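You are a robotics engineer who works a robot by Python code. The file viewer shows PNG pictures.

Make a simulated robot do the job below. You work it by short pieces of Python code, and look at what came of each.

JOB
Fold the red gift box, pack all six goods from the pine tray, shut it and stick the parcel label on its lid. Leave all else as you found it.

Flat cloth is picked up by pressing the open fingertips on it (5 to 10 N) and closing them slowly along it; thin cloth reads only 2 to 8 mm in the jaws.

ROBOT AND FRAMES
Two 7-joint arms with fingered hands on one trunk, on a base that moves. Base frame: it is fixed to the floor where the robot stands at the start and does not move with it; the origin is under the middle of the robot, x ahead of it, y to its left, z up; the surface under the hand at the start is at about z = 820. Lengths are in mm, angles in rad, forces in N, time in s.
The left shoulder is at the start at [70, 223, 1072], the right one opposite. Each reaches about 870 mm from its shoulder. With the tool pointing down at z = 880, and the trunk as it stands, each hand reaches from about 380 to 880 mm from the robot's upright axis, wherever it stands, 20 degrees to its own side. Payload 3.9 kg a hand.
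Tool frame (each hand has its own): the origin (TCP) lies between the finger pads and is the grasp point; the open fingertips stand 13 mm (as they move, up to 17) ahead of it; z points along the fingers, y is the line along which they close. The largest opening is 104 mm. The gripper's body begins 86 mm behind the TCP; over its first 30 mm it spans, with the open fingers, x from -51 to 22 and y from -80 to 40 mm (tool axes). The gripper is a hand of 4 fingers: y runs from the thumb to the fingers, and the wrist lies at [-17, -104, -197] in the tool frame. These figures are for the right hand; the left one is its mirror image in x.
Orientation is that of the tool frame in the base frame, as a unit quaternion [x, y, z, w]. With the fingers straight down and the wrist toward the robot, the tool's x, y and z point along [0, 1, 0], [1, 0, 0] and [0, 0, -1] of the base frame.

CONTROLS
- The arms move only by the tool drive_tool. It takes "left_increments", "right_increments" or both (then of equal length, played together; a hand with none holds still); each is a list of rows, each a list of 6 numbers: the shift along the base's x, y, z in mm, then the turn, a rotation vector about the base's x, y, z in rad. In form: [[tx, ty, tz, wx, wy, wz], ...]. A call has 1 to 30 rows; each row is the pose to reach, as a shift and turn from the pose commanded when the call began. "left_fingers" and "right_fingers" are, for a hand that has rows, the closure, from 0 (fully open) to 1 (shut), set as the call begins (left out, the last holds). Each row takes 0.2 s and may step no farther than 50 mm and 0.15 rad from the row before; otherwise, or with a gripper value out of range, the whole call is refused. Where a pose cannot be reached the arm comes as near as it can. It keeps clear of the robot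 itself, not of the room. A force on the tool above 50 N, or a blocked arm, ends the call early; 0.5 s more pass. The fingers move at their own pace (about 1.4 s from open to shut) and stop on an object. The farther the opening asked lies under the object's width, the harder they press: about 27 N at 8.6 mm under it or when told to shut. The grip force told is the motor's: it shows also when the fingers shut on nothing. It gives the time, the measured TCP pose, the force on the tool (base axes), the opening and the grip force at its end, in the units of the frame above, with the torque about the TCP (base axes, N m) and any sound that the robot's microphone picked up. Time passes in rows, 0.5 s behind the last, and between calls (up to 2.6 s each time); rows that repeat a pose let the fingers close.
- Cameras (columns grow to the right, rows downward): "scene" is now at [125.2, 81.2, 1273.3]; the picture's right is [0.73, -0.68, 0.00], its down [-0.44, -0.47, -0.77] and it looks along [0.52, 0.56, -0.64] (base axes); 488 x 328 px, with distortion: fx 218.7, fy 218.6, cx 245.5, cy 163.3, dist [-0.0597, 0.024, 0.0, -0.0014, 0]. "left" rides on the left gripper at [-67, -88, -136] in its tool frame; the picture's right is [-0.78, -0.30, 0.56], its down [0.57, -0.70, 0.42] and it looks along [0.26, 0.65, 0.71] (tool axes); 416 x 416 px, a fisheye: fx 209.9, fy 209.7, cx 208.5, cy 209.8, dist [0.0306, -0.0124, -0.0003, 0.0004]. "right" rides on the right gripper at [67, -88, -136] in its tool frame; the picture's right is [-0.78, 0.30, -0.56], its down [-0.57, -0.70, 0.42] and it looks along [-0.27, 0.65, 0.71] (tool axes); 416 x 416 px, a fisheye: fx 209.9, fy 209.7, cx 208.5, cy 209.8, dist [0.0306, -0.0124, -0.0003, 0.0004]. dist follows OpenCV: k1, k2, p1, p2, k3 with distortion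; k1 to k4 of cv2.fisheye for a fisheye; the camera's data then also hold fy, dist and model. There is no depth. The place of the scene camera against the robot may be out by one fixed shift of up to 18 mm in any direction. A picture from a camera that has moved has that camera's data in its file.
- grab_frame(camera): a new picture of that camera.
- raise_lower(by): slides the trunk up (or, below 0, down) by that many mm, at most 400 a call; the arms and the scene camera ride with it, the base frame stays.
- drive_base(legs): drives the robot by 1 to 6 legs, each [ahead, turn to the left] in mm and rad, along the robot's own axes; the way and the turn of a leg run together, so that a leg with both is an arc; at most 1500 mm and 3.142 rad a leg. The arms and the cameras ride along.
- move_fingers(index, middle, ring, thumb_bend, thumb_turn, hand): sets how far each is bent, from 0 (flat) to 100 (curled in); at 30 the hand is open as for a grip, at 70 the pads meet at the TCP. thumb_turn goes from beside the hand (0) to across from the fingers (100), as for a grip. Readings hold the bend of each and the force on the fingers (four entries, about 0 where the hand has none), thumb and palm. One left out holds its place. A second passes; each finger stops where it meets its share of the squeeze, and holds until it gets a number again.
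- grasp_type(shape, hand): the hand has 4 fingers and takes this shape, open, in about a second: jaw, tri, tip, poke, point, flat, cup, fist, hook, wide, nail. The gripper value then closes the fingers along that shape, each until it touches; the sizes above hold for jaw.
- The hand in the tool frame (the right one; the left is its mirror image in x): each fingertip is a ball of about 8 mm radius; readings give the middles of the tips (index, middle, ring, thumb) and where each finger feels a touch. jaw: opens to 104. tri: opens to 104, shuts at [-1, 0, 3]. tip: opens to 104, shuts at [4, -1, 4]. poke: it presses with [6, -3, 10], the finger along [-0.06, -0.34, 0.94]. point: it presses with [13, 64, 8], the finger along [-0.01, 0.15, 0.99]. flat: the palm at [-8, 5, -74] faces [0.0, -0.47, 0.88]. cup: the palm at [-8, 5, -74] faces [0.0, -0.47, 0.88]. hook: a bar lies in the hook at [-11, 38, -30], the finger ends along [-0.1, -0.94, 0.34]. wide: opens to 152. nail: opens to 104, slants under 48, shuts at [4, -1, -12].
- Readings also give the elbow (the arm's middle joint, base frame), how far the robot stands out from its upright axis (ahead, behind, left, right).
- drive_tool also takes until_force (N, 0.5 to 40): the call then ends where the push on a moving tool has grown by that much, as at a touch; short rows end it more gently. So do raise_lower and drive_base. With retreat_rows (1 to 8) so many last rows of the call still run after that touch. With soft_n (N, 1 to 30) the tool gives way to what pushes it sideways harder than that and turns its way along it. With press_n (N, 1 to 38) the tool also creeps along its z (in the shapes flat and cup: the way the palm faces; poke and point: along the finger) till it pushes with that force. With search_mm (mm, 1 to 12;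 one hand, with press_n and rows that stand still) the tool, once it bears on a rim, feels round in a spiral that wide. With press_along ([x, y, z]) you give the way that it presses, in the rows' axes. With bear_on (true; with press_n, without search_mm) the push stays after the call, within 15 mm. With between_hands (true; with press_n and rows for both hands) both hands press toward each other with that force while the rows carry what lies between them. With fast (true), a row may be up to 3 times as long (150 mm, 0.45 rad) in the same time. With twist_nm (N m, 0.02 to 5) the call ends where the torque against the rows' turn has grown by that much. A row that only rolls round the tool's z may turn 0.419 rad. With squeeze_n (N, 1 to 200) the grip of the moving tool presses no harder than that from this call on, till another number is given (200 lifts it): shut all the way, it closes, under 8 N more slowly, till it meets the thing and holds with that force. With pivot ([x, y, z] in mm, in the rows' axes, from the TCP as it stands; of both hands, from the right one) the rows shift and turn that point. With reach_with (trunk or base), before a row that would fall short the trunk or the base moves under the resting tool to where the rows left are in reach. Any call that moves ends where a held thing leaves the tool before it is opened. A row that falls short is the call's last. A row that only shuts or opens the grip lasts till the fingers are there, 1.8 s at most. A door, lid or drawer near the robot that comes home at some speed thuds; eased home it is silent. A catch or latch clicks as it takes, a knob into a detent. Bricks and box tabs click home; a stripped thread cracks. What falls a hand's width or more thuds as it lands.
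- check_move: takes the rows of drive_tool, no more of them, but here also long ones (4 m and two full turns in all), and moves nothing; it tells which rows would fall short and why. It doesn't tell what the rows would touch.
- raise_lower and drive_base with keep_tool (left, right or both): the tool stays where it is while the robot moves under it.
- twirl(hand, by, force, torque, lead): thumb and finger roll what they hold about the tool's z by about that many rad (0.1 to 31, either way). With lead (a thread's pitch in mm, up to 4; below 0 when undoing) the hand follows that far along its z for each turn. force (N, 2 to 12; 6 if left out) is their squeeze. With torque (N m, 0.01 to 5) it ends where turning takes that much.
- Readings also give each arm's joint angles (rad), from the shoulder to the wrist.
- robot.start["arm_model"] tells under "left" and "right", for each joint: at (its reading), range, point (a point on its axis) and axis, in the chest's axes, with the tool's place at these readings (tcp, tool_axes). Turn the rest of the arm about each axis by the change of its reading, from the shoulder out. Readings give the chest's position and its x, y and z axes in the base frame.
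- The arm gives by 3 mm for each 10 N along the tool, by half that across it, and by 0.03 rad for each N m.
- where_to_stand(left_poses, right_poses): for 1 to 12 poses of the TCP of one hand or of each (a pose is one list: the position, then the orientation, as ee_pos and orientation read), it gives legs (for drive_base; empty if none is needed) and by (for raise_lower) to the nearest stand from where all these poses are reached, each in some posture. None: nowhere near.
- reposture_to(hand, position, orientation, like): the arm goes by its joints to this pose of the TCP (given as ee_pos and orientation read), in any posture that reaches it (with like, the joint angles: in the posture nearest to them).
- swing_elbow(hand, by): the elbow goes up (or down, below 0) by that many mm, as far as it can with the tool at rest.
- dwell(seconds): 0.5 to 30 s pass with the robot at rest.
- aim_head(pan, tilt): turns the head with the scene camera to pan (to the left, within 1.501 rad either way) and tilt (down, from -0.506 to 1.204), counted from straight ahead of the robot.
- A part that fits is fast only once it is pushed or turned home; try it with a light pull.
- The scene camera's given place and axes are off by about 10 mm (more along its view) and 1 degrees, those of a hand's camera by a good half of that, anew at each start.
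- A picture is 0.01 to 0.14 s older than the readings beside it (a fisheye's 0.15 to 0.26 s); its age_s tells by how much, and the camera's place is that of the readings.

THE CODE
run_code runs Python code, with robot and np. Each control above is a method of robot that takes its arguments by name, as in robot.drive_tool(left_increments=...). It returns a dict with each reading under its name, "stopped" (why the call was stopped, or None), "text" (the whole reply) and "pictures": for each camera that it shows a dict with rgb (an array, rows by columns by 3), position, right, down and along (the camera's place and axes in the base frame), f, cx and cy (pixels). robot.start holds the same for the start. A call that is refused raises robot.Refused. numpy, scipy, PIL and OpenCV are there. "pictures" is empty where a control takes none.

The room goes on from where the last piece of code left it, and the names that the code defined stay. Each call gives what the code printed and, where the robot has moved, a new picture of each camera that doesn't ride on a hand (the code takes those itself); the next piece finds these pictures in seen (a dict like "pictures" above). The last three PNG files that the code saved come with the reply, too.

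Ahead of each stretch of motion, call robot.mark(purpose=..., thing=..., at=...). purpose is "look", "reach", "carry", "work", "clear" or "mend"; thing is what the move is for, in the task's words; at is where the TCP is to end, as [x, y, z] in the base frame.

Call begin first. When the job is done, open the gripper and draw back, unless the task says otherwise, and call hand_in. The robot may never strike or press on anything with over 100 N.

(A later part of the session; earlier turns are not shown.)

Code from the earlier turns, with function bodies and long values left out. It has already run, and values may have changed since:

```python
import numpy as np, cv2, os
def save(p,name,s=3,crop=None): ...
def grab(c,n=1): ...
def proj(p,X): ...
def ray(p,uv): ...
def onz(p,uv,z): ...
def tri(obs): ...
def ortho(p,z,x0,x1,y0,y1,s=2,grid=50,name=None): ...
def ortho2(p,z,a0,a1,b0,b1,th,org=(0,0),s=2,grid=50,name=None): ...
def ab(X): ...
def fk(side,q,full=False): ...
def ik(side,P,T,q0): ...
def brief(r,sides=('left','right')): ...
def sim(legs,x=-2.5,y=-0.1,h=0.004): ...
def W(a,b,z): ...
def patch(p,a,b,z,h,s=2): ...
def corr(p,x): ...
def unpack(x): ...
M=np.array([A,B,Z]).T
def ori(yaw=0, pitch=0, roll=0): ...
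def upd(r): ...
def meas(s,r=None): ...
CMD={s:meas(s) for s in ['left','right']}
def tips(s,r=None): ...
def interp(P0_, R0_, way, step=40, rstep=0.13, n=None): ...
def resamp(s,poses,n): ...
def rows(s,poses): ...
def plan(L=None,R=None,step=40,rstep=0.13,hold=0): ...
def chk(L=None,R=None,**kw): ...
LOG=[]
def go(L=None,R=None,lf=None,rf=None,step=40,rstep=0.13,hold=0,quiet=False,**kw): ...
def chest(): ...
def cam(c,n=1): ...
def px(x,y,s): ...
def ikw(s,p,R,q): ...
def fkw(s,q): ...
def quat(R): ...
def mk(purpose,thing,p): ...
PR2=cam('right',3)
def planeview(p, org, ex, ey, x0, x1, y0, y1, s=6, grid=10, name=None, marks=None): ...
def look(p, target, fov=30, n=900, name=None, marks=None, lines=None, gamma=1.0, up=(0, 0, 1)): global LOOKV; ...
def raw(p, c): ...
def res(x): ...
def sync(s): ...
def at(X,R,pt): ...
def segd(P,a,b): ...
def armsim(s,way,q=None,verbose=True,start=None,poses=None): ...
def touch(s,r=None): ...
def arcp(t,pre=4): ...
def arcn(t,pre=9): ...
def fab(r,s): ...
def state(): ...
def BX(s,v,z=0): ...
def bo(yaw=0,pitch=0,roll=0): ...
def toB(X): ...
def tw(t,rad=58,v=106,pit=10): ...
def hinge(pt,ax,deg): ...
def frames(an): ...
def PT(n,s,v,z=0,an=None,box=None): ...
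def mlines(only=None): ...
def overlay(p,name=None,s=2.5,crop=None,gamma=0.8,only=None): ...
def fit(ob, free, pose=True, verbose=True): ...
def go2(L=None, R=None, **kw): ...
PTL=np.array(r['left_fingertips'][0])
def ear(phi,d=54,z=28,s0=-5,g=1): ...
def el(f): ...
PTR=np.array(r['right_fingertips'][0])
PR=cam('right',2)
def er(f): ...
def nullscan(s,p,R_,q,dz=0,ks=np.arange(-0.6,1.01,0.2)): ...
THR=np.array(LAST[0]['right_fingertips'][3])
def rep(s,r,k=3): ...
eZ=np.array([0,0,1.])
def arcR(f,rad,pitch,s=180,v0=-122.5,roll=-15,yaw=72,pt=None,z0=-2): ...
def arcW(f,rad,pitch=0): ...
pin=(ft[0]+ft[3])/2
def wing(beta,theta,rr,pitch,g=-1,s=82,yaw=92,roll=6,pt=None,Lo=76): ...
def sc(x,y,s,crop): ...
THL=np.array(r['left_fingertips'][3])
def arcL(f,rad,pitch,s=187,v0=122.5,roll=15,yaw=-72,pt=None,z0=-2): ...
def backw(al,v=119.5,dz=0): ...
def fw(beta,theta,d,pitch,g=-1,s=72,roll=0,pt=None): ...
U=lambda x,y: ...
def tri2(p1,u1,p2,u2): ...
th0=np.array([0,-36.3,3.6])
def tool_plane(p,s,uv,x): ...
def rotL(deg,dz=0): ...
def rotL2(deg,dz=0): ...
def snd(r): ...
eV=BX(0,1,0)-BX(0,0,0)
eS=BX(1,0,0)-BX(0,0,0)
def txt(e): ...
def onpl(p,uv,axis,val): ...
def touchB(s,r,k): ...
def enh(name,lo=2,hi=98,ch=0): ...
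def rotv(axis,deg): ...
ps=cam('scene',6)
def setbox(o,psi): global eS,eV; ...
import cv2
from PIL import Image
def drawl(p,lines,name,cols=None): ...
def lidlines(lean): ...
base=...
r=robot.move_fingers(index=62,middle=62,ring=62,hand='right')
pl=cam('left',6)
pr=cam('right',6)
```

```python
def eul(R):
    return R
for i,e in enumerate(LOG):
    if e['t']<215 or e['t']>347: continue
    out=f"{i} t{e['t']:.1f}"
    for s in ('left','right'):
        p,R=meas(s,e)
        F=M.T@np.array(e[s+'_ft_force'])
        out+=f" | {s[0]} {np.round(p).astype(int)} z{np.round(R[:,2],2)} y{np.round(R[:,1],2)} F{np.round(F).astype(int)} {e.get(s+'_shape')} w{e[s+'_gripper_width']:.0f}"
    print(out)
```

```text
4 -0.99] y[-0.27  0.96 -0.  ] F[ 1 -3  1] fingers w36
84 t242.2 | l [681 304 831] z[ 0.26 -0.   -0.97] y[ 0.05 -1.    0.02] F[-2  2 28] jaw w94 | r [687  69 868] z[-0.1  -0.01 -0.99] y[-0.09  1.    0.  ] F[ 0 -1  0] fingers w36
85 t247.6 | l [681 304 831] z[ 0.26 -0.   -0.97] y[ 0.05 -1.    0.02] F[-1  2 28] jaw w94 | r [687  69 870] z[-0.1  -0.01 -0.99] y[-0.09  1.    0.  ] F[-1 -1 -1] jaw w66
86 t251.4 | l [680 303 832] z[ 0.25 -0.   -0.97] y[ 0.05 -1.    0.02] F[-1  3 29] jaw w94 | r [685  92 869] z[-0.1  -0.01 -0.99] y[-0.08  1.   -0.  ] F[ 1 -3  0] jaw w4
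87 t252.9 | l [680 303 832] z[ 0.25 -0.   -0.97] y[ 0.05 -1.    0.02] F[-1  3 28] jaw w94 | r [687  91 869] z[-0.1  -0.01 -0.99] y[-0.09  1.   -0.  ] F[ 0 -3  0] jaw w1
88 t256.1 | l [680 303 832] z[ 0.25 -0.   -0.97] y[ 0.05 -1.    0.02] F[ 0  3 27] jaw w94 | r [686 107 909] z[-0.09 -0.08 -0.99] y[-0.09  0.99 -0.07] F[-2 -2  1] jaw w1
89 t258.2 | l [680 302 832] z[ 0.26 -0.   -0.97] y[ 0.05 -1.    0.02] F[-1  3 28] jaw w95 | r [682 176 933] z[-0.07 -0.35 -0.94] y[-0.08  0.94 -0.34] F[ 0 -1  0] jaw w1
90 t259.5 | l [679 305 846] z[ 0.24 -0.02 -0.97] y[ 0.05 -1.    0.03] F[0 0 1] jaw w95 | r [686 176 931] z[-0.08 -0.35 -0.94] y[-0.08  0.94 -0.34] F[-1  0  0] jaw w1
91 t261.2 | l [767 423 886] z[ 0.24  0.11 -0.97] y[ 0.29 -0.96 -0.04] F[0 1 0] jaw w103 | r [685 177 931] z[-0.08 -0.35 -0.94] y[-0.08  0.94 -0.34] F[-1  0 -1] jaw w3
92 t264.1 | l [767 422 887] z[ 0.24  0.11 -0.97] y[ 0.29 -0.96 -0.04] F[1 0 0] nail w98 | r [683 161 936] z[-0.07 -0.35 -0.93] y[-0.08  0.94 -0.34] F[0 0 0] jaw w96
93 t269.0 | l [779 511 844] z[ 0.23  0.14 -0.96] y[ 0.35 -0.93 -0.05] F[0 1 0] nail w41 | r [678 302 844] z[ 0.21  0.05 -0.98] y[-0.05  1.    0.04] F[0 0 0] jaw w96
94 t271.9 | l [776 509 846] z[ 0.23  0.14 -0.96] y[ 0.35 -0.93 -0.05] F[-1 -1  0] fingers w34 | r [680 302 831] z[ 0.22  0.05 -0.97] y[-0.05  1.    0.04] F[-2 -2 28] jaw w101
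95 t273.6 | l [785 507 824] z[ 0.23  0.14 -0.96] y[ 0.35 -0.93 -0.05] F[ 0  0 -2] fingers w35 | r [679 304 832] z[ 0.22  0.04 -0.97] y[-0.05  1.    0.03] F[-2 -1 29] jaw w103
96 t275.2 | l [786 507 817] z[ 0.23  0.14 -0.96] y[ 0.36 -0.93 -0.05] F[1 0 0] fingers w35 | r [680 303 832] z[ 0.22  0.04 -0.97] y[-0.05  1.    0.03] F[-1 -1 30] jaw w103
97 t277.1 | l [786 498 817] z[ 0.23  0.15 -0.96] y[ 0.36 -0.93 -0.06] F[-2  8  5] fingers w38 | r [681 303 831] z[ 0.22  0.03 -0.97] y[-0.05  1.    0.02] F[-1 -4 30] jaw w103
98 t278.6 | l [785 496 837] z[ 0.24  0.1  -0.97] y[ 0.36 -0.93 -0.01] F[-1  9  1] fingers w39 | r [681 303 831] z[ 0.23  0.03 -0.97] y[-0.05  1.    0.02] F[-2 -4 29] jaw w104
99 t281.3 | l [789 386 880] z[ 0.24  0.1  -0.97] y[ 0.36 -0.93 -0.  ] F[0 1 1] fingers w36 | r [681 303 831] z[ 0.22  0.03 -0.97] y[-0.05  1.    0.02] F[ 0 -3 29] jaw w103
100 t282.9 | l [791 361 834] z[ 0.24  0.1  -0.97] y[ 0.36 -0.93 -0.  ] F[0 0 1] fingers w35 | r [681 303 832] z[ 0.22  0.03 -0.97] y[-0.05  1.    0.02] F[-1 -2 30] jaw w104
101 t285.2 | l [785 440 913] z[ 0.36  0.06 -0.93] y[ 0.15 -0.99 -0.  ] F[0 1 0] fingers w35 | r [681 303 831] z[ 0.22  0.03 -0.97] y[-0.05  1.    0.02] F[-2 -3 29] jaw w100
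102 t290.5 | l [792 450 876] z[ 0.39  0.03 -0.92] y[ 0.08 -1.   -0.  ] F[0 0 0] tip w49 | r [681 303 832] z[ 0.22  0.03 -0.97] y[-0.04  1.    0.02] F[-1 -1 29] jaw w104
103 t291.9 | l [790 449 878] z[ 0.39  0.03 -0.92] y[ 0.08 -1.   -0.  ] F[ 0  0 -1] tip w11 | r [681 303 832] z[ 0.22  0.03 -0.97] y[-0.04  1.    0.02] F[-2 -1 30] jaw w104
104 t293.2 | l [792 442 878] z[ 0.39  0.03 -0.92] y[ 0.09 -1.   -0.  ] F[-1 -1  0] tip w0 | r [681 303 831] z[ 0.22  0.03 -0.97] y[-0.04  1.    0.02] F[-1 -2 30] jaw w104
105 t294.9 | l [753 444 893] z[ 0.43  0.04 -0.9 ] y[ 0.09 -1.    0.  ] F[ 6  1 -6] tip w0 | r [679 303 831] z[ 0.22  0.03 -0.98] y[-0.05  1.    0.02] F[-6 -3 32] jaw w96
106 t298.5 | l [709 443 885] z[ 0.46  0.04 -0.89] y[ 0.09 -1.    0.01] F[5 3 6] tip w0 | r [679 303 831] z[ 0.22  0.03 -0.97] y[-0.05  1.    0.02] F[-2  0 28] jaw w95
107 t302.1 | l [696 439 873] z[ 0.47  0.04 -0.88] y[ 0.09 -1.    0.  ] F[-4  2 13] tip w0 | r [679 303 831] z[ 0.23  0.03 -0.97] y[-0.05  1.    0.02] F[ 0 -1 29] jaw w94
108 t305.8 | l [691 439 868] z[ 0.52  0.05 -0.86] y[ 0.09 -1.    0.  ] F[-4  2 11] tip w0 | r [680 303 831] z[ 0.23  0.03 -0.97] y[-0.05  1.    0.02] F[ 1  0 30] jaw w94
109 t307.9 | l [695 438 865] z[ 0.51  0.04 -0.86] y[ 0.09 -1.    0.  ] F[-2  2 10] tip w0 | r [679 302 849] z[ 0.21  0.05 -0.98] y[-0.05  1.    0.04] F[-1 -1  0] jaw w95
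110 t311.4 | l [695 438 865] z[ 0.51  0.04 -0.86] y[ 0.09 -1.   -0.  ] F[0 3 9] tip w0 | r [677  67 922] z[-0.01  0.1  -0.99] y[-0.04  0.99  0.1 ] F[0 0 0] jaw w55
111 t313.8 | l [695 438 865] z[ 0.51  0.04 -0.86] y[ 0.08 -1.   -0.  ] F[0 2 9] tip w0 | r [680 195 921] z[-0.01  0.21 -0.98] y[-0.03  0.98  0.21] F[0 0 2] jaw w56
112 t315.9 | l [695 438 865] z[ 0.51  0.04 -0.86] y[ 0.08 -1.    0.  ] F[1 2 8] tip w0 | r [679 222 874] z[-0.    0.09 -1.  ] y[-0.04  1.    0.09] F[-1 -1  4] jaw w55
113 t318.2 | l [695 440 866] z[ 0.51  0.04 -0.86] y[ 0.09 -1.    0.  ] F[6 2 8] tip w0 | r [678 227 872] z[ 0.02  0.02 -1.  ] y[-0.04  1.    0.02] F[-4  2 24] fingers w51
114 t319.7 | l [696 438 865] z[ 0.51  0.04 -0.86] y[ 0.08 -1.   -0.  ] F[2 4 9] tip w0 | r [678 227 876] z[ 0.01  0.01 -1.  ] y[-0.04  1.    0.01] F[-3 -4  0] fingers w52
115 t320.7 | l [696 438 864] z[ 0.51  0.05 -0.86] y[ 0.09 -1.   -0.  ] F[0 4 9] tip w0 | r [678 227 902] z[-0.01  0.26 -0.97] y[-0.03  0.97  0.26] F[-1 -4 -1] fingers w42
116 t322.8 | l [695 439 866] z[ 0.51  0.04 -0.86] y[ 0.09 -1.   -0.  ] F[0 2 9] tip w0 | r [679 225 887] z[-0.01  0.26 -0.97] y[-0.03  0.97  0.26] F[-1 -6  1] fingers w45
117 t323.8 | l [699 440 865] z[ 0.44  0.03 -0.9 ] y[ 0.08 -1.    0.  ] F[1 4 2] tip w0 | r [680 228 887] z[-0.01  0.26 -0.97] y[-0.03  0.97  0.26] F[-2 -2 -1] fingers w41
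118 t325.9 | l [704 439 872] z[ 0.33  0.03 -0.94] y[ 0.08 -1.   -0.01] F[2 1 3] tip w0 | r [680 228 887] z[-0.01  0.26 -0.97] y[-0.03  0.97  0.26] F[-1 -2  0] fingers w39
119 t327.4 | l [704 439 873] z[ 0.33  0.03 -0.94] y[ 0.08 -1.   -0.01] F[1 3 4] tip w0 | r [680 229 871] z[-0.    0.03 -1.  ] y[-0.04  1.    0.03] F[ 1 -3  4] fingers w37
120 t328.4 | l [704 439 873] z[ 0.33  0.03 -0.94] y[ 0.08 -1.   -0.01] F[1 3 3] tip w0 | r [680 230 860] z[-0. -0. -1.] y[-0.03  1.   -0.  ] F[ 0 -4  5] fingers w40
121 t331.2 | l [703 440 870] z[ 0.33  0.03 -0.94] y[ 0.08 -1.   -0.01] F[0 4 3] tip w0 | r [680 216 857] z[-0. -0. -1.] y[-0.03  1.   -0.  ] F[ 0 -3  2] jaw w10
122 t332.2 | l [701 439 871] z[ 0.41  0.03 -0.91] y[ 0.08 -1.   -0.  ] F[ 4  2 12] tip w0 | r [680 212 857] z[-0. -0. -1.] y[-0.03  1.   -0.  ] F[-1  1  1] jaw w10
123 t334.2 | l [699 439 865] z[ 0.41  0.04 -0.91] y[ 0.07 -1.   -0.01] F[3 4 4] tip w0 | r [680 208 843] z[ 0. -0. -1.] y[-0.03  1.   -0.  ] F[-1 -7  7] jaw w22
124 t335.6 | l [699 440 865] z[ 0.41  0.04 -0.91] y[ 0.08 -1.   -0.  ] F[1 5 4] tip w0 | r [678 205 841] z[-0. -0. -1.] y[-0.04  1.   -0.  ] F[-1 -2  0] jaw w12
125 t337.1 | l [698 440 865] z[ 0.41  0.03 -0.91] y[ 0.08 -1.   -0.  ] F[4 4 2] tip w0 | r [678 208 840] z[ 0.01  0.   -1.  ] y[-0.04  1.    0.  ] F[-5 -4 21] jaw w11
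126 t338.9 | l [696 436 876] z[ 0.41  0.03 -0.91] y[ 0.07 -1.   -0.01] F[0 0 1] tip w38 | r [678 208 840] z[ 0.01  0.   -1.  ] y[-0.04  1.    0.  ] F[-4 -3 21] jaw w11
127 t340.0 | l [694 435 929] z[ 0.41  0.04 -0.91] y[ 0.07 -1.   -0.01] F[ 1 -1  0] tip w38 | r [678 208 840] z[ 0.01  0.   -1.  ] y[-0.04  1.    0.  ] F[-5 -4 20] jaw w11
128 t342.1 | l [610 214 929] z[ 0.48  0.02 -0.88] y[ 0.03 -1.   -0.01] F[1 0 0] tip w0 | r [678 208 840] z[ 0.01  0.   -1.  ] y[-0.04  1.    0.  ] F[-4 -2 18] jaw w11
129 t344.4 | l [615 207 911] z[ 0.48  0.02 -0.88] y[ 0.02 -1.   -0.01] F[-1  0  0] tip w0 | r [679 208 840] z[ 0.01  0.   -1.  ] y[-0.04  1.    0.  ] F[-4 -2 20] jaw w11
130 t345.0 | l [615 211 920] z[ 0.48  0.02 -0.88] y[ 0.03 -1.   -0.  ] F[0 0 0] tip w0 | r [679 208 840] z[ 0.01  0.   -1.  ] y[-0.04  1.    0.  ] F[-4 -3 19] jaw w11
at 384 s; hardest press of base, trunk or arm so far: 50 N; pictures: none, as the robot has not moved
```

```python
for i,e in enumerate(LOG):
    if i<72 or i>85: continue
    out=f"{i} t{e['t']:.1f}"
    for s in ('left','right'):
        p,R=meas(s,e)
        F=M.T@np.array(e[s+'_ft_force'])
        out+=f" | {s[0]} {np.round(p).astype(int)} z{np.round(R[:,2],2)} y{np.round(R[:,1],2)} F{np.round(F).astype(int)} {e.get(s+'_shape')} w{e[s+'_gripper_width']:.0f}"
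    print(out, e['right_fingertips'][3], (e.get('right_touch') or [None]*4)[3])
print(THL,THR,PTL,PTR,pin,th0)
import dis,io
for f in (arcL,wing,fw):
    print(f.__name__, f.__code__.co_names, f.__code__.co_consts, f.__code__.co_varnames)
```

```text
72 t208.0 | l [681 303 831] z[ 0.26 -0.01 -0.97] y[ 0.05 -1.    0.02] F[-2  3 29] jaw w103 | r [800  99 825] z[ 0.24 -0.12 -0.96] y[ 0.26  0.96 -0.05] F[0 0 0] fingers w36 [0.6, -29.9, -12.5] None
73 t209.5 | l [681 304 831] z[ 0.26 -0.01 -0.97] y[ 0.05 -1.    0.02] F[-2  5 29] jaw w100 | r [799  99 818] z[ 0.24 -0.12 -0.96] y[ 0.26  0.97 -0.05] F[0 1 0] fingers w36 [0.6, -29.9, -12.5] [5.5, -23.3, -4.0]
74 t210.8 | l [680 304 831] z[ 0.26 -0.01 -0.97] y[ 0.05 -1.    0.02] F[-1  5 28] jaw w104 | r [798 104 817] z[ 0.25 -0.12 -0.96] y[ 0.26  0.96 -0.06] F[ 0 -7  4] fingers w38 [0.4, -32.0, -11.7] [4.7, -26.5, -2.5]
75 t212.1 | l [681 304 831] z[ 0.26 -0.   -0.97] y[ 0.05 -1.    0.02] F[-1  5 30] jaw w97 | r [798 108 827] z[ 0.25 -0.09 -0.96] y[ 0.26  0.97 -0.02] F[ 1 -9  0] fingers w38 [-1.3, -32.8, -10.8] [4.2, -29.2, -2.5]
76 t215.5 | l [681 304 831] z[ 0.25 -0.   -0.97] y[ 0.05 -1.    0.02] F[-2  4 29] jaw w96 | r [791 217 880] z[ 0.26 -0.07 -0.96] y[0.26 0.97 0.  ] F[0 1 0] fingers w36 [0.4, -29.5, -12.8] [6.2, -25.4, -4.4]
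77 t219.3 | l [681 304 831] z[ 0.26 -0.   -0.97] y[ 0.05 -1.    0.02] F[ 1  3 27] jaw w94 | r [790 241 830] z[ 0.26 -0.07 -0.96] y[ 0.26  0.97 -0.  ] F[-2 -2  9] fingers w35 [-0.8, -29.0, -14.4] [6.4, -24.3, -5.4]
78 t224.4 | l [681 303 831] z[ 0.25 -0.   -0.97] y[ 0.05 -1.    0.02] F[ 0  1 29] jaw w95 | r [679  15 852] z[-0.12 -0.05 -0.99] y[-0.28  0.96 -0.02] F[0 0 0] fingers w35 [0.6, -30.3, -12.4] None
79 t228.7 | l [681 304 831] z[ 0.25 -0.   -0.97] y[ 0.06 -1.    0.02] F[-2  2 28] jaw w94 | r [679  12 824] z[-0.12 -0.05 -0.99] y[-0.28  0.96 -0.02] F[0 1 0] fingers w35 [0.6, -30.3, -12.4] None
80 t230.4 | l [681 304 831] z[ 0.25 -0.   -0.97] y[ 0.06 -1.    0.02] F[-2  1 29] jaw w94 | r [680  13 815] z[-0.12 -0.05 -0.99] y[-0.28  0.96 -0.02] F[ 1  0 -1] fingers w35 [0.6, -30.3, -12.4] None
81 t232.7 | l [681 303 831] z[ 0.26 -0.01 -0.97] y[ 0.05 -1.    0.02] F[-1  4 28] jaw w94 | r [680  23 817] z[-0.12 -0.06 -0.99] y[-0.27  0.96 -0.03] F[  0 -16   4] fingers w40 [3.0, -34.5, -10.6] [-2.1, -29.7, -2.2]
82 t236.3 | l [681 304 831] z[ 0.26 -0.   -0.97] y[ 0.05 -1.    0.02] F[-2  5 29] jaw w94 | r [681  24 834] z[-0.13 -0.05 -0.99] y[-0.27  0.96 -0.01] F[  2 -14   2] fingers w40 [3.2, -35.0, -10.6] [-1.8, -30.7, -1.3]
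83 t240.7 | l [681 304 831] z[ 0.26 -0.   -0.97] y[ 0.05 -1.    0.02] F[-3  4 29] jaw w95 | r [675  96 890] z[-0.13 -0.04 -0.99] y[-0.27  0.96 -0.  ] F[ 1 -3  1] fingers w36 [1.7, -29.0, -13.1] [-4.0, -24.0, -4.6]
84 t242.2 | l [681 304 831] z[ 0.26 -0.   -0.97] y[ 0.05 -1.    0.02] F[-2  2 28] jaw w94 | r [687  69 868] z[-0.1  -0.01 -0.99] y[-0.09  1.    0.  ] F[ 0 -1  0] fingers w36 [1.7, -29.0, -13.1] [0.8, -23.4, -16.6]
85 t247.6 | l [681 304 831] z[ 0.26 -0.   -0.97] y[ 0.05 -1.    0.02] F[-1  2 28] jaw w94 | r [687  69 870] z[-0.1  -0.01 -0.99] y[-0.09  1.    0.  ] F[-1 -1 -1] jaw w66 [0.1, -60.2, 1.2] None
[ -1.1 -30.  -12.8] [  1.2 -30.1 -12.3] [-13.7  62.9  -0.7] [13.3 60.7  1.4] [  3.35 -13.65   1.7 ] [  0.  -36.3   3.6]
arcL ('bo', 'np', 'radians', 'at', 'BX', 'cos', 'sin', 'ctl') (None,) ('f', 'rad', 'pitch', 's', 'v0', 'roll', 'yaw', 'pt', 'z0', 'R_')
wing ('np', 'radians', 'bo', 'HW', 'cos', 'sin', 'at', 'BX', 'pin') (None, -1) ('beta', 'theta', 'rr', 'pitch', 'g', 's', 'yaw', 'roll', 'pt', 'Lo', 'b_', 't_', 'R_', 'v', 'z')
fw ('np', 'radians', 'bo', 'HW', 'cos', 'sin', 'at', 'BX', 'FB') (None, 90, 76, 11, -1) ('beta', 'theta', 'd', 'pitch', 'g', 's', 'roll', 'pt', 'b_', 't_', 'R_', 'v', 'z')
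at 384 s; hardest press of base, trunk or arm so far: 50 N; pictures: none, as the robot has not moved
```

```python
def toolframe(p,side):
    # tool pose (abz) from a hand picture
    sg=1 if side=='right' else -1
    if side=='right': C=np.array([[-0.78,0.30,-0.56],[-0.57,-0.70,0.42],[-0.27,0.65,0.71]]); c=np.array([67,-88,-136.])
    else: C=np.array([[-0.78,-0.30,0.56],[0.57,-0.70,0.42],[0.26,0.65,0.71]]); c=np.array([-67,-88,-136.])
    u,_,vt=np.linalg.svd(C); C=u@vt
    W=np.array([M.T@np.array(p[k]) for k in ('right','down','along')])
    R=W.T@C
    return M.T@np.array(p['position'])-R@c,R
ims=[]
for p,side in ((pr,'right'),(PR2,'right'),(PR,'right')):
    o,R=toolframe(p,side)
    planeview(p,o,R[:,1],-R[:,2],-90,80,-25,110,s=3,grid=10,name='t.png')
    ims.append(np.array(Image.open('t.png')))
Image.fromarray(np.hstack(ims)).save('t.png')
```

```text
at 384 s; hardest press of base, trunk or arm so far: 50 N; pictures: t.png
```

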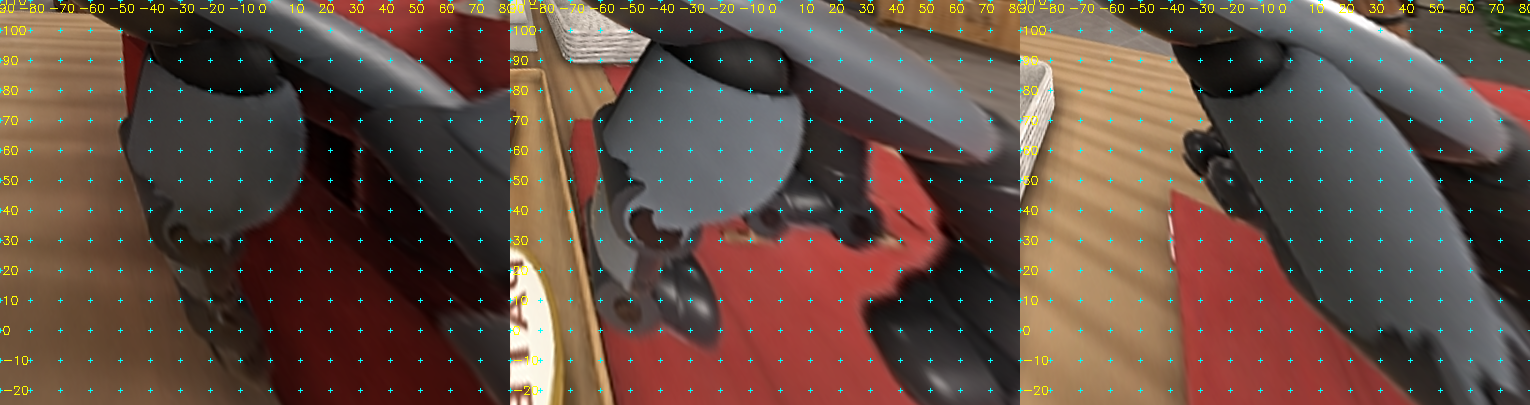

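```python
sync('left'); sync('right')
pL,RL=CMD['left']; pR,RR=CMD['right']
RH=bo(-88,22,12)
tgt=np.array([680,545,935.])
way=[(pL+60*eZ,RL),(pL+85*eZ+np.array([5,40,0]),RL),(np.array([665,430,950.]),bo(-88,22,18)),(tgt,RH)]
print(chk(L=way)['text'][:200])
mk('clear','right side wall: left hand lifts off',pL+60*eZ)
r=go(L=way[:1],R=[(pR+np.array([0,2,0]),rotv(eZ,2)@RR)],rf=1,step=20,quiet=True)
rep('left',r,3); rep('right',r,0); snd(r); print(toB(tips('left')[0]))
```

```text
every row is in reach
left fingertips at the last pose, as now bent (base frame): [[419.0, 761.0, 911.0], [421.0, 783.0, 957.0], [435.0, 796.0, 967.0], [406.0, 776.0, 949.0]]
every row is in reach
left fingertips at the last pose, as now bent (base frame): [[419.0, 761.0, 911.0], [421.0, 783.0, 957.0], [435.0, 796.0, 967.0], [406.0, 776.0, 949.0]]
385.4 None tip [   7.7 -111.5  121.9] F [0.5 0.3 0.1] touch None ff [0.1, 0.0, 0.0, 0.0, 0.0, 0.0] []
385.4 None tip [  78.  -102.3   10.3] F [-0.4 -0.1  0.3] touch [[9.6, 13.9, 5.4], [-9.9, 9.8, 2.5], [-29.8, 6.9, -0.6], [-0.7, 1.0, 0.5]] ff [17.5, 4.6, 1.8, 0.0, 21.3, 0.0] []
SOUND []
[  30.9 -125.7   87.7]
at 385 s; hardest press of base, trunk or arm so far: 50 N; pictures: scene
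```

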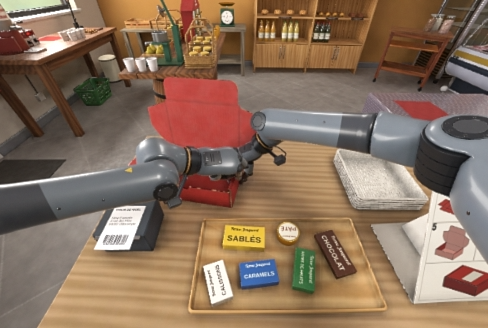

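```python
sync('left'); sync('right')
pL,RL=CMD['left']; pR,RR=CMD['right']
print(np.degrees(np.arctan2(-RR[0,1],RR[1,1])), pR)
way=[(pL+22*eZ+np.array([5,35,0]),RL),(np.array([665,430,950.]),bo(-88,22,18)),(tgt,RH)]
mk('reach','left side wall of the box',tgt)
r=go(L=way,R=[(pR,RR),(pR,rotv(eZ,13)@RR),(pR,rotv(eZ,13)@RR)],quiet=True)
r=robot.grasp_type(shape='jaw',hand='left'); upd(r); LOG.append(r)
rep('right',r,0); snd(r); print(r['right_fingertips'])
pl=cam('left',4); pr=cam('right',4); ps=cam('scene',4)
save(pl,'l.png',2); save(pr,'r.png',2); look(ps,BX(80,60,60),fov=55,n=900,name='s.png')
```

```text
-2.1850603052048276 [683.70598567 211.47826167 837.        ]
388.9 None tip [  72.7 -106.6   10.1] F [ 0.7 -0.7 -0.5] touch [[10.0, 13.5, 5.1], [-9.9, 8.4, 2.3], [-29.7, 5.6, -1.3], [-1.0, 2.2, 1.2]] ff [17.5, 4.6, 1.9, 0.1, 20.9, 0.1] []
SOUND []
[[7.8, 16.7, 4.2], [-11.3, 15.8, 2.2], [-30.1, 12.2, -1.3], [-0.3, -4.0, 0.9]]
at 389 s; hardest press of base, trunk or arm so far: 50 N; pictures: scene, l.png, r.png, s.png
```

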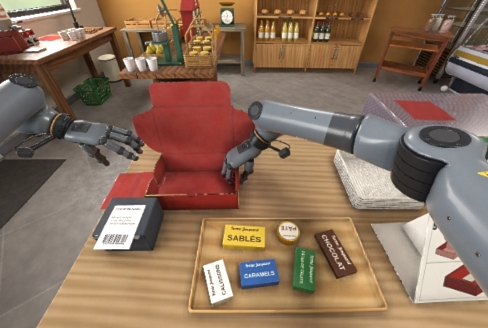

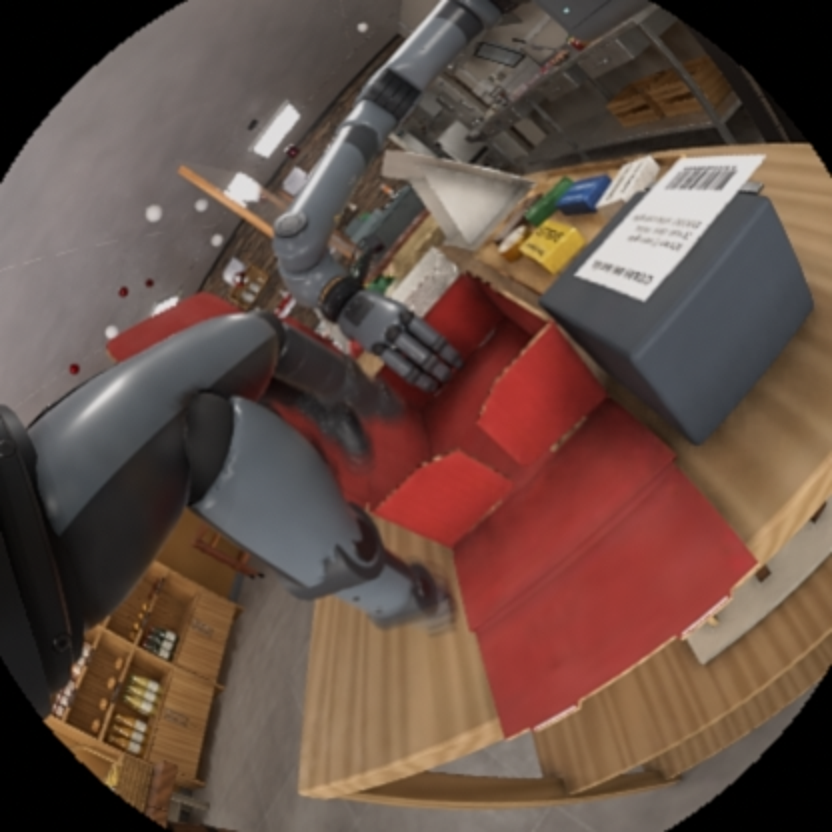

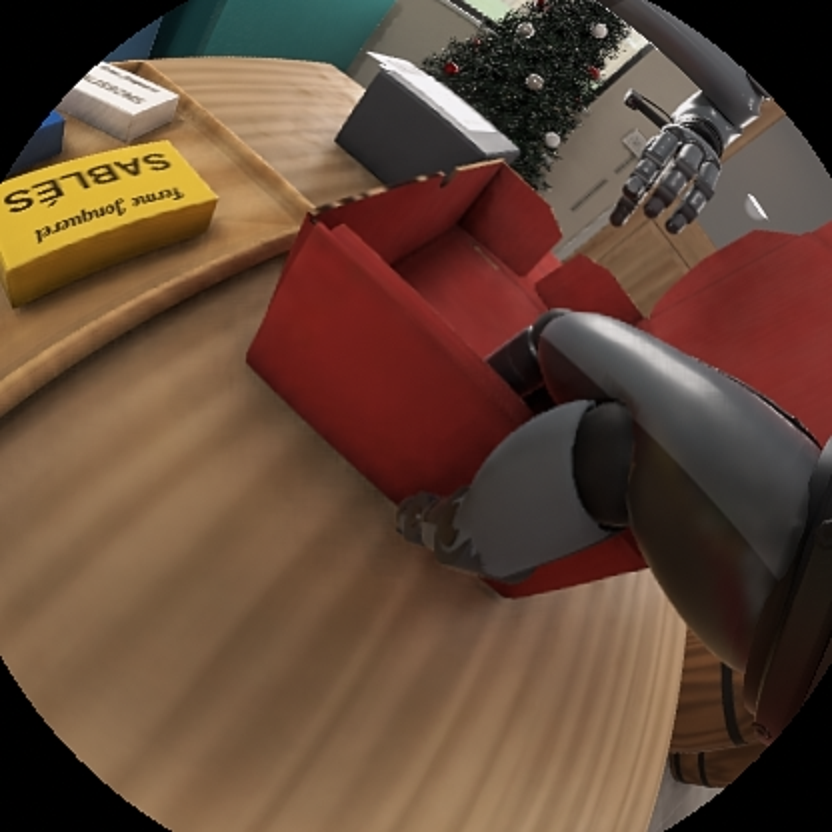

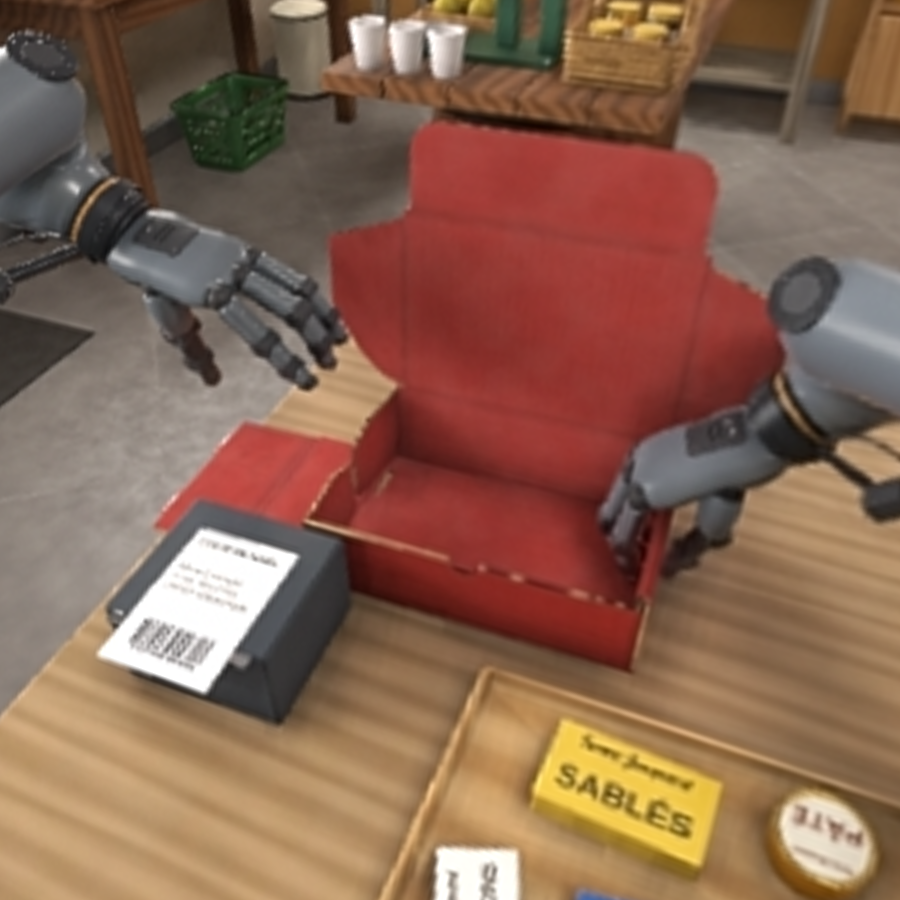

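```python
pl=cam('left',6)
O=np.array([0,0,822.5]); A_=np.array([1.,0,0]); B_=np.array([0,1.,0])
planeview(pl,O,-B_,A_,-660,-400,560,820,s=3.6,grid=10,name='l.png')
planeview(pr,O+np.array([0,0,-2.5]),A_,B_,570,790,170,270,s=5,grid=10,name='r.png')
o,R=meas('left')
planeview(ps,o,R[:,1],-R[:,2],-130,100,-30,160,s=4,grid=10,name='s.png')
print(o, ab(pl['position']))
```

```text
[680.31256467 545.03799349 934.        ] [ 596.9  682.7 1004.8]
at 392 s; hardest press of base, trunk or arm so far: 50 N; pictures: l.png, r.png, s.png
```

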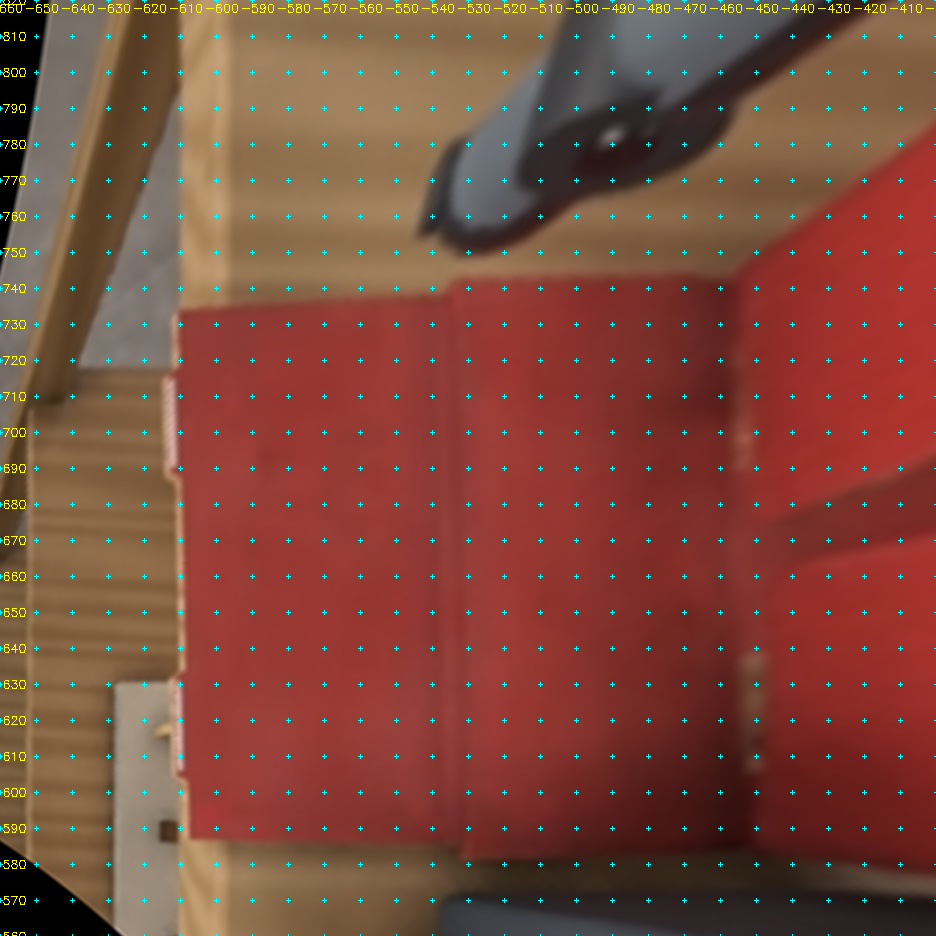

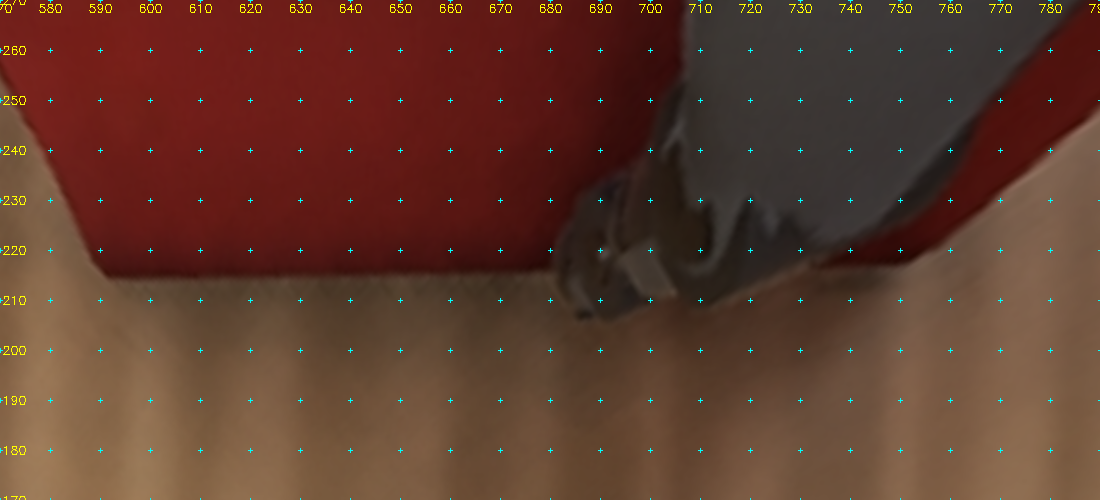

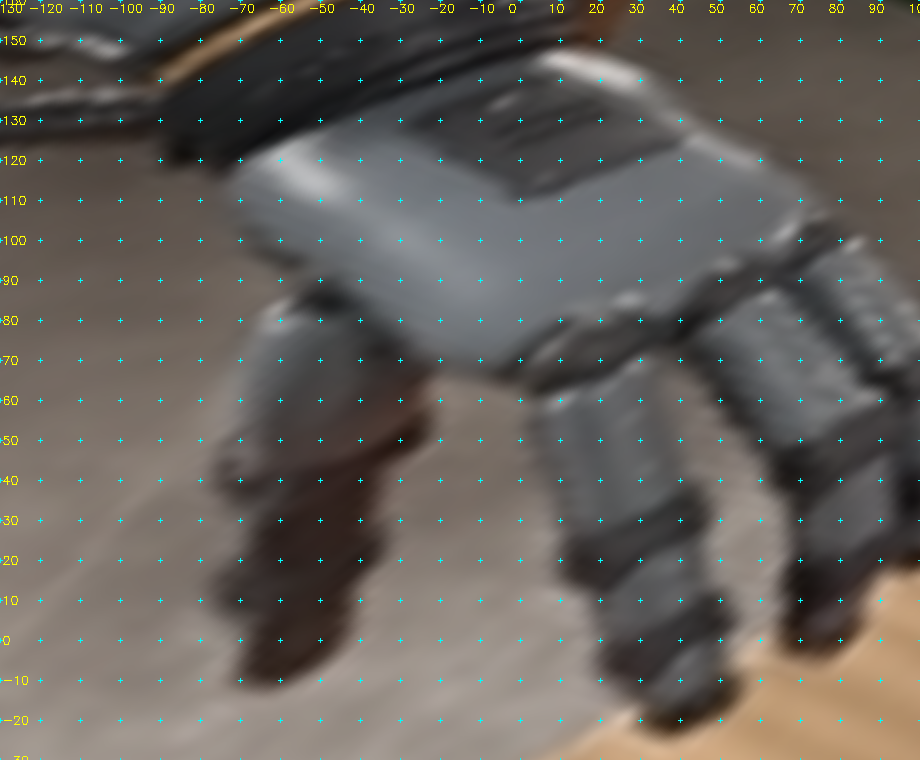

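```python
setbox((588.6+8,334.5+12),1.1)
def thb(c): return np.array([0,-60+51*c,1+2.6*min(1,c/0.47)])
def fnb(c): return np.array([0,59.5-51.5*c,3.5])
YW=-90+1.1
def pa(beta,rho,n,pitch,c,s=72,roll=10):
    b=np.radians(beta); R=bo(YW,pitch,roll)
    v=122.5+rho*np.cos(b)+n*np.sin(b); z=-1.2+rho*np.sin(b)-n*np.cos(b)
    return (at(BX(s,v,z),R,thb(c)),R)
def pb(th,d,n,pitch,c,pt=None,s=72,roll=10,h=(122.5,72.3)):
    t=np.radians(th); R=bo(YW,pitch,roll)
    v=h[0]-d*np.sin(t)+n*np.cos(t); z=h[1]+d*np.cos(t)+n*np.sin(t)
    return (at(BX(s,v,z),R,thb(c) if pt is None else pt),R)
print(np.round(bo(YW,50,10),2), np.round(bo(YW,0,0),3))
w0=[pa(0,185,-20,42,0.6),pa(0,172,18,50,0.6),pa(0,143,18,50,0.6)]
w1=[pa(b,rho,n,p,0.6) for b,rho,n,p in [(0,143,12,50),(10,142,12,47),(22,141,11,43),(35,138,10,38),(50,132,9,32),(65,124,8,25),(78,118,8,20),(88,114,8,16)]]
w2=[pb(t,40,8,p,0.47) for t,p in [(10,16),(30,16),(50,15),(70,12),(90,8),(105,4)]]
for w in w0+w1+w2: print(toB(w[0]),end=' ')
print()
print(chk(L=w0+w1+w2,step=200)['text'][:600] if False else chk(L=w0+w1+w2)['text'][:600])
```

```text
[[ 0.98  0.02  0.2 ]
 [ 0.17 -0.64 -0.75]
 [ 0.11  0.77 -0.63]] [[ 0.999  0.038  0.   ]
 [ 0.038 -0.999  0.   ]
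 [ 0.     0.    -1.   ]]
[ 71.7 288.   41.1] [ 71.7 278.3   5.6] [ 71.7 249.3   5.6] [ 71.7 249.3  11.6] [ 71.7 247.   35.6] [ 71.7 238.3  64.1] [ 71.8 220.3  90.7] [ 71.8 191.2 112.7] [ 71.9 157.  123.4] [ 71.9 128.4 125.9] [ 71.9 107.2 124. ] [ 72.   89.8 126.4] [ 72.   75.8 124.3] [ 72.   63.1 116.9] [ 72.   53.1 104.5] [72.1 47.3 88.8] [72.1 46.1 75.7] 
left hand would fall short: row 2, 3, 4, 5, 6, 7, 8, 9 (row 2: the arm is stretched; short by 28.0 mm and 0.087 rad; another posture of the arm reaches the last pose; with reach_with the robot looks for a place from which the rows are in reach)
left fingertips at the last pose, as now bent (base frame): [[484.0, 561.0, 896.0], [507.0, 565.0, 900.0], [527.0, 575.0, 908.0], [448.0, 670.0, 893.0]]
left hand would fall short: row 2, 3, 4, 5, 6, 7, 8, 9 (row 2: the arm is stretched; short by 28.0 mm and 0.087 rad; another posture of the arm reaches the last pose; with reach_with the robot looks for a place from which the rows are in reach)
left fingertips at the last pose, as now bent (base frame): [[484.0, 561.0, 896.0], [507.0, 565.0, 900.0], [527.0, 575.0, 908.0], [448.0, 670.0, 893.0]]
at 394 s; hardest press of base, trunk or arm so far: 50 N; pictures: scene
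```

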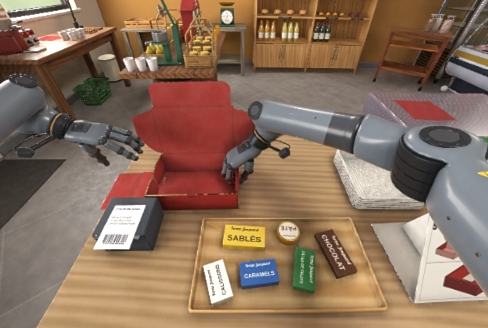

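```python
setbox((588.6+5,334.5+12),1.1)
def pa(beta,rho,n,pitch,c,s=72,roll=10,yaw=-90):
    b=np.radians(beta); R=bo(yaw,pitch,roll)
    v=122.5+rho*np.cos(b)+n*np.sin(b); z=-1.2+rho*np.sin(b)-n*np.cos(b)
    return (at(BX(s,v,z),R,thb(c)),R)
def pb(th,d,n,pitch,c,pt=None,s=72,roll=10,h=(122.5,72.3),yaw=-90):
    t=np.radians(th); R=bo(yaw,pitch,roll)
    v=h[0]-d*np.sin(t)+n*np.cos(t); z=h[1]+d*np.cos(t)+n*np.sin(t)
    return (at(BX(s,v,z),R,thb(c) if pt is None else pt),R)
sh=np.array([125,418,1141.])
for yaw in (-80,-70,-60,-50):
  for roll in (10,22):
    for pitch in (40,48):
        p,R=pa(0,168,18,pitch,0.65,s=48,roll=roll,yaw=yaw)
        w=p+R@np.array([17,-104,-197.]); d=R@np.array([0,np.sin(np.radians(15)),np.cos(np.radians(15))])
        print(yaw,roll,pitch,round(np.linalg.norm(w-sh)),'ramp',round(np.degrees(np.arctan2(-d[2],-d@eV))),'elev',round(np.degrees(np.arcsin(-d[2]))),'idx',toB(p+R@np.array([-10,26,3.5])),'cam',np.round(p+R@np.array([-67,-88,-136.])))
```

```text
-80 10 40 651 ramp 36 elev 34 idx [ 45.5 247.9  13.5] cam [523. 746. 860.]
-80 10 48 667 ramp 28 elev 26 idx [ 44.6 252.8  19. ] cam [522. 752. 842.]
-80 22 40 618 ramp 37 elev 31 idx [ 46.3 246.7  12. ] cam [502. 728. 844.]
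-80 22 48 635 ramp 28 elev 24 idx [ 45.4 251.4  17.6] cam [501. 732. 828.]
-70 10 40 623 ramp 39 elev 34 idx [ 52.9 248.1  13.5] cam [506. 725. 860.]
-70 10 48 638 ramp 30 elev 26 idx [ 51.2 252.8  19. ] cam [503. 731. 842.]
-70 22 40 588 ramp 41 elev 31 idx [ 53.9 247.1  12. ] cam [488. 703. 844.]
-70 22 48 603 ramp 31 elev 24 idx [ 52.3 251.5  17.6] cam [487. 707. 828.]
-60 10 40 593 ramp 42 elev 34 idx [ 60.2 249.6  13.5] cam [493. 701. 860.]
-60 10 48 606 ramp 33 elev 26 idx [ 57.7 253.9  19. ] cam [489. 706. 842.]
-60 22 40 558 ramp 47 elev 31 idx [ 61.4 248.8  12. ] cam [479. 676. 844.]
-60 22 48 572 ramp 37 elev 24 idx [ 59.  252.9  17.6] cam [477. 680. 828.]
-50 10 40 563 ramp 48 elev 34 idx [ 67.1 252.3  13.5] cam [484. 675. 860.]
-50 10 48 575 ramp 38 elev 26 idx [ 64.  256.1  19. ] cam [480. 680. 842.]
-50 22 40 528 ramp 55 elev 31 idx [ 68.4 251.7  12. ] cam [475. 648. 844.]
-50 22 48 541 ramp 45 elev 24 idx [ 65.3 255.3  17.6] cam [472. 652. 828.]
at 394 s; hardest press of base, trunk or arm so far: 50 N; pictures: none, as the robot has not moved
```

```python
sync('left'); sync('right'); pR,RR=CMD['right']
K=dict(s=48,roll=18,yaw=-70)
w0=[pa(0,188,-25,42,0.6,**K),pa(0,174,22,48,0.6,**K)]
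print(chk(L=w0)['text'][:100])
mk('reach','left side wall: thumb under its overhanging end',w0[-1][0])
r=go(L=w0,R=[(pR+np.array([5,12,0]),RR,5),(pR+np.array([5,12,0]),RR)],lf=0.6,quiet=True)
rep('left',r,3); rep('right',r,0); snd(r)
pl=cam('left',4); pr=cam('right',4)
save(pl,'l.png',2)
planeview(pr,O+np.array([0,0,-2.5]),A_,B_,570,790,170,270,s=5,grid=10,name='r.png')
look(pl,BX(55,265,-5),fov=50,n=800,name='l2.png',marks=[BX(24,277,0),BX(52,277,0),BX(4,274.5,0),BX(48,265.5,-23)])
```

```text
every row is in reach
left fingertips at the last pose, as now bent (base frame): [[380.0, 784.0, 859.0], [395.0, 800.0, 869.0], [406.0, 820.0, 876.0], [333.0, 851.0, 779.0]]
every row is in reach
left fingertips at the last pose, as now bent (base frame): [[380.0, 784.0, 85
398.3 None tip [ 48.  295.  -22.7] F [ 0.2 -0.3  0.3] touch None ff [0.1, 0.0, 0.1, 0.0, 0.0, 0.0] []
398.3 None tip [  80.8 -110.5   11.8] F [-0.1 -0.2  0.4] touch [[8.9, 11.2, 2.4], [-10.9, 9.5, 2.6], [-29.6, 5.6, -0.4], [-1.0, -0.5, 1.1]] ff [9.4, 2.3, 2.0, 0.0, 13.7, 0.1] []
SOUND []
at 398 s; hardest press of base, trunk or arm so far: 50 N; pictures: scene, l.png, r.png, l2.png
```

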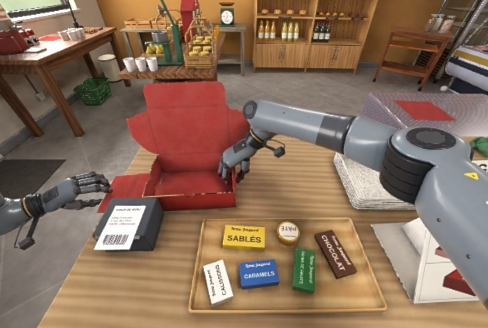

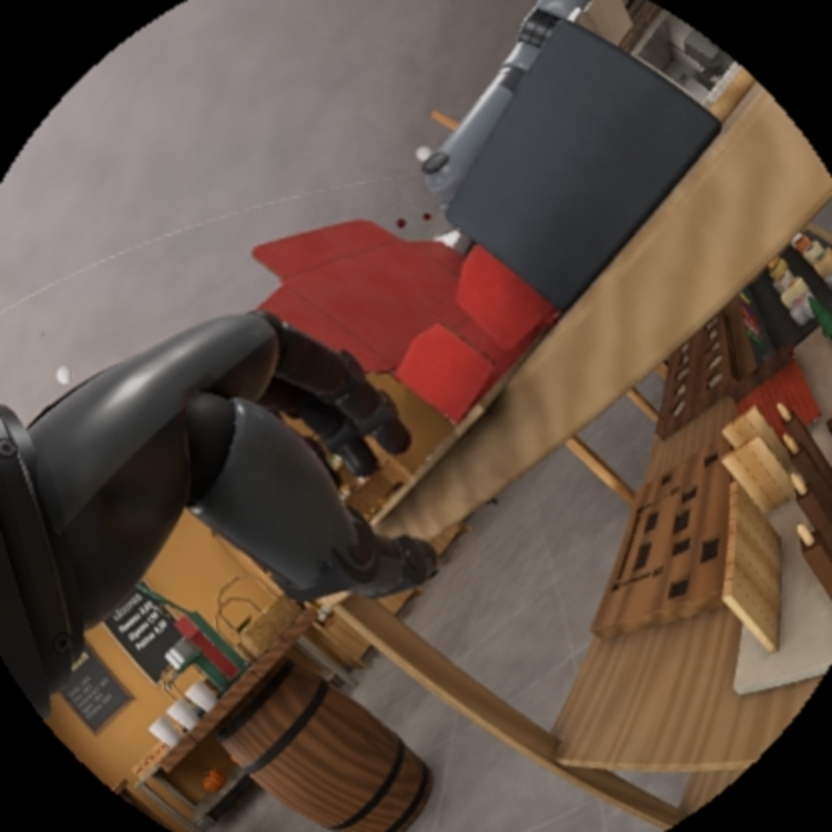

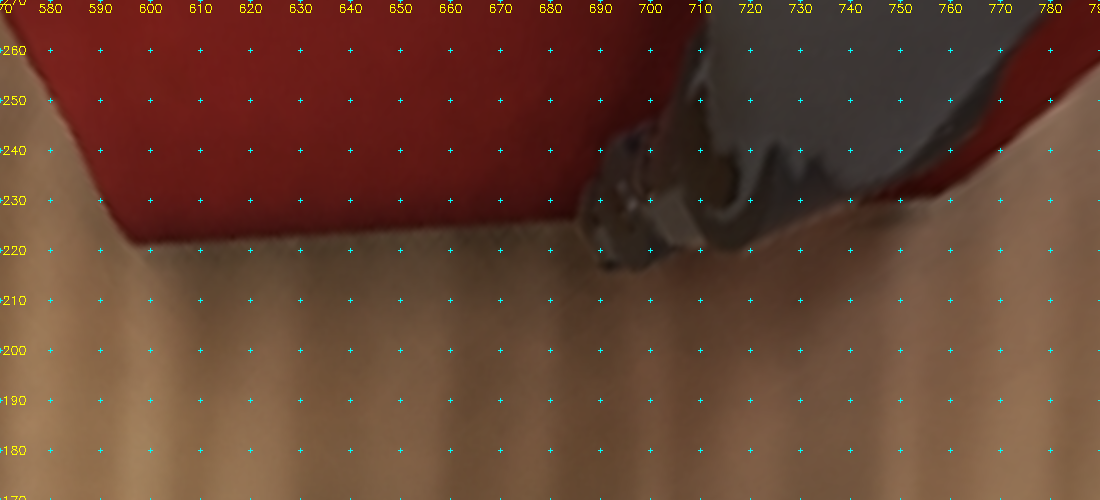

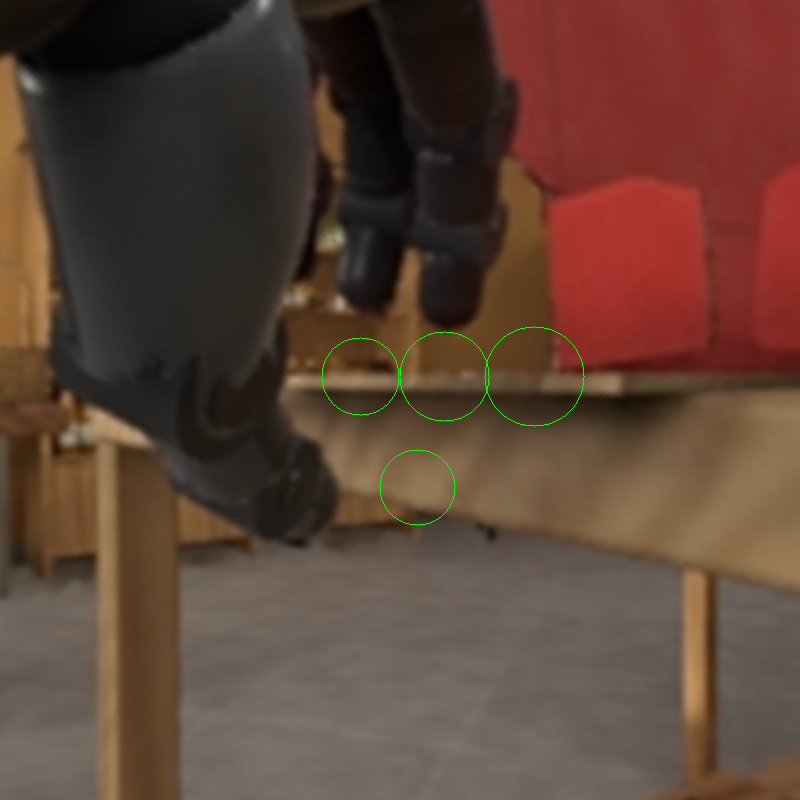

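```python
print(r['chest position'], r['right_elbow'], ab(r['right_elbow']), r['right_gripper_force'], r['right_joint angles'])
sync('right'); pR,RR=CMD['right']
R1=rotv(eZ,-3.5)@RR
RHold=bo(92,-4,-3)
armsim('right',[(pR+np.array([0,2,0]),R1),(BX(85,-106,24),RHold)])
```

```text
[-22.6, 200.0, 1131.0] [418.3, 115.0, 1131.3] [ 430.9  -50.1 1131.3] 19.2 [1.471, 0.466, -1.457, 0.97, 2.26, -1.065, -1.215]
[687. 225. 838.] e0 el[ 431.  -60. 1134.] wr[ 715.  121. 1033.] card121 [ 1.48  0.5  -1.48  1.04  2.26 -0.99 -1.13]
[681. 242. 846.] e0 el[ 432.  -58. 1160.] wr[ 692.  152. 1050.] card136 [ 1.57  0.52 -1.59  1.18  2.18 -0.86 -0.92]
at 398 s; hardest press of base, trunk or arm so far: 50 N; pictures: none, as the robot has not moved
```

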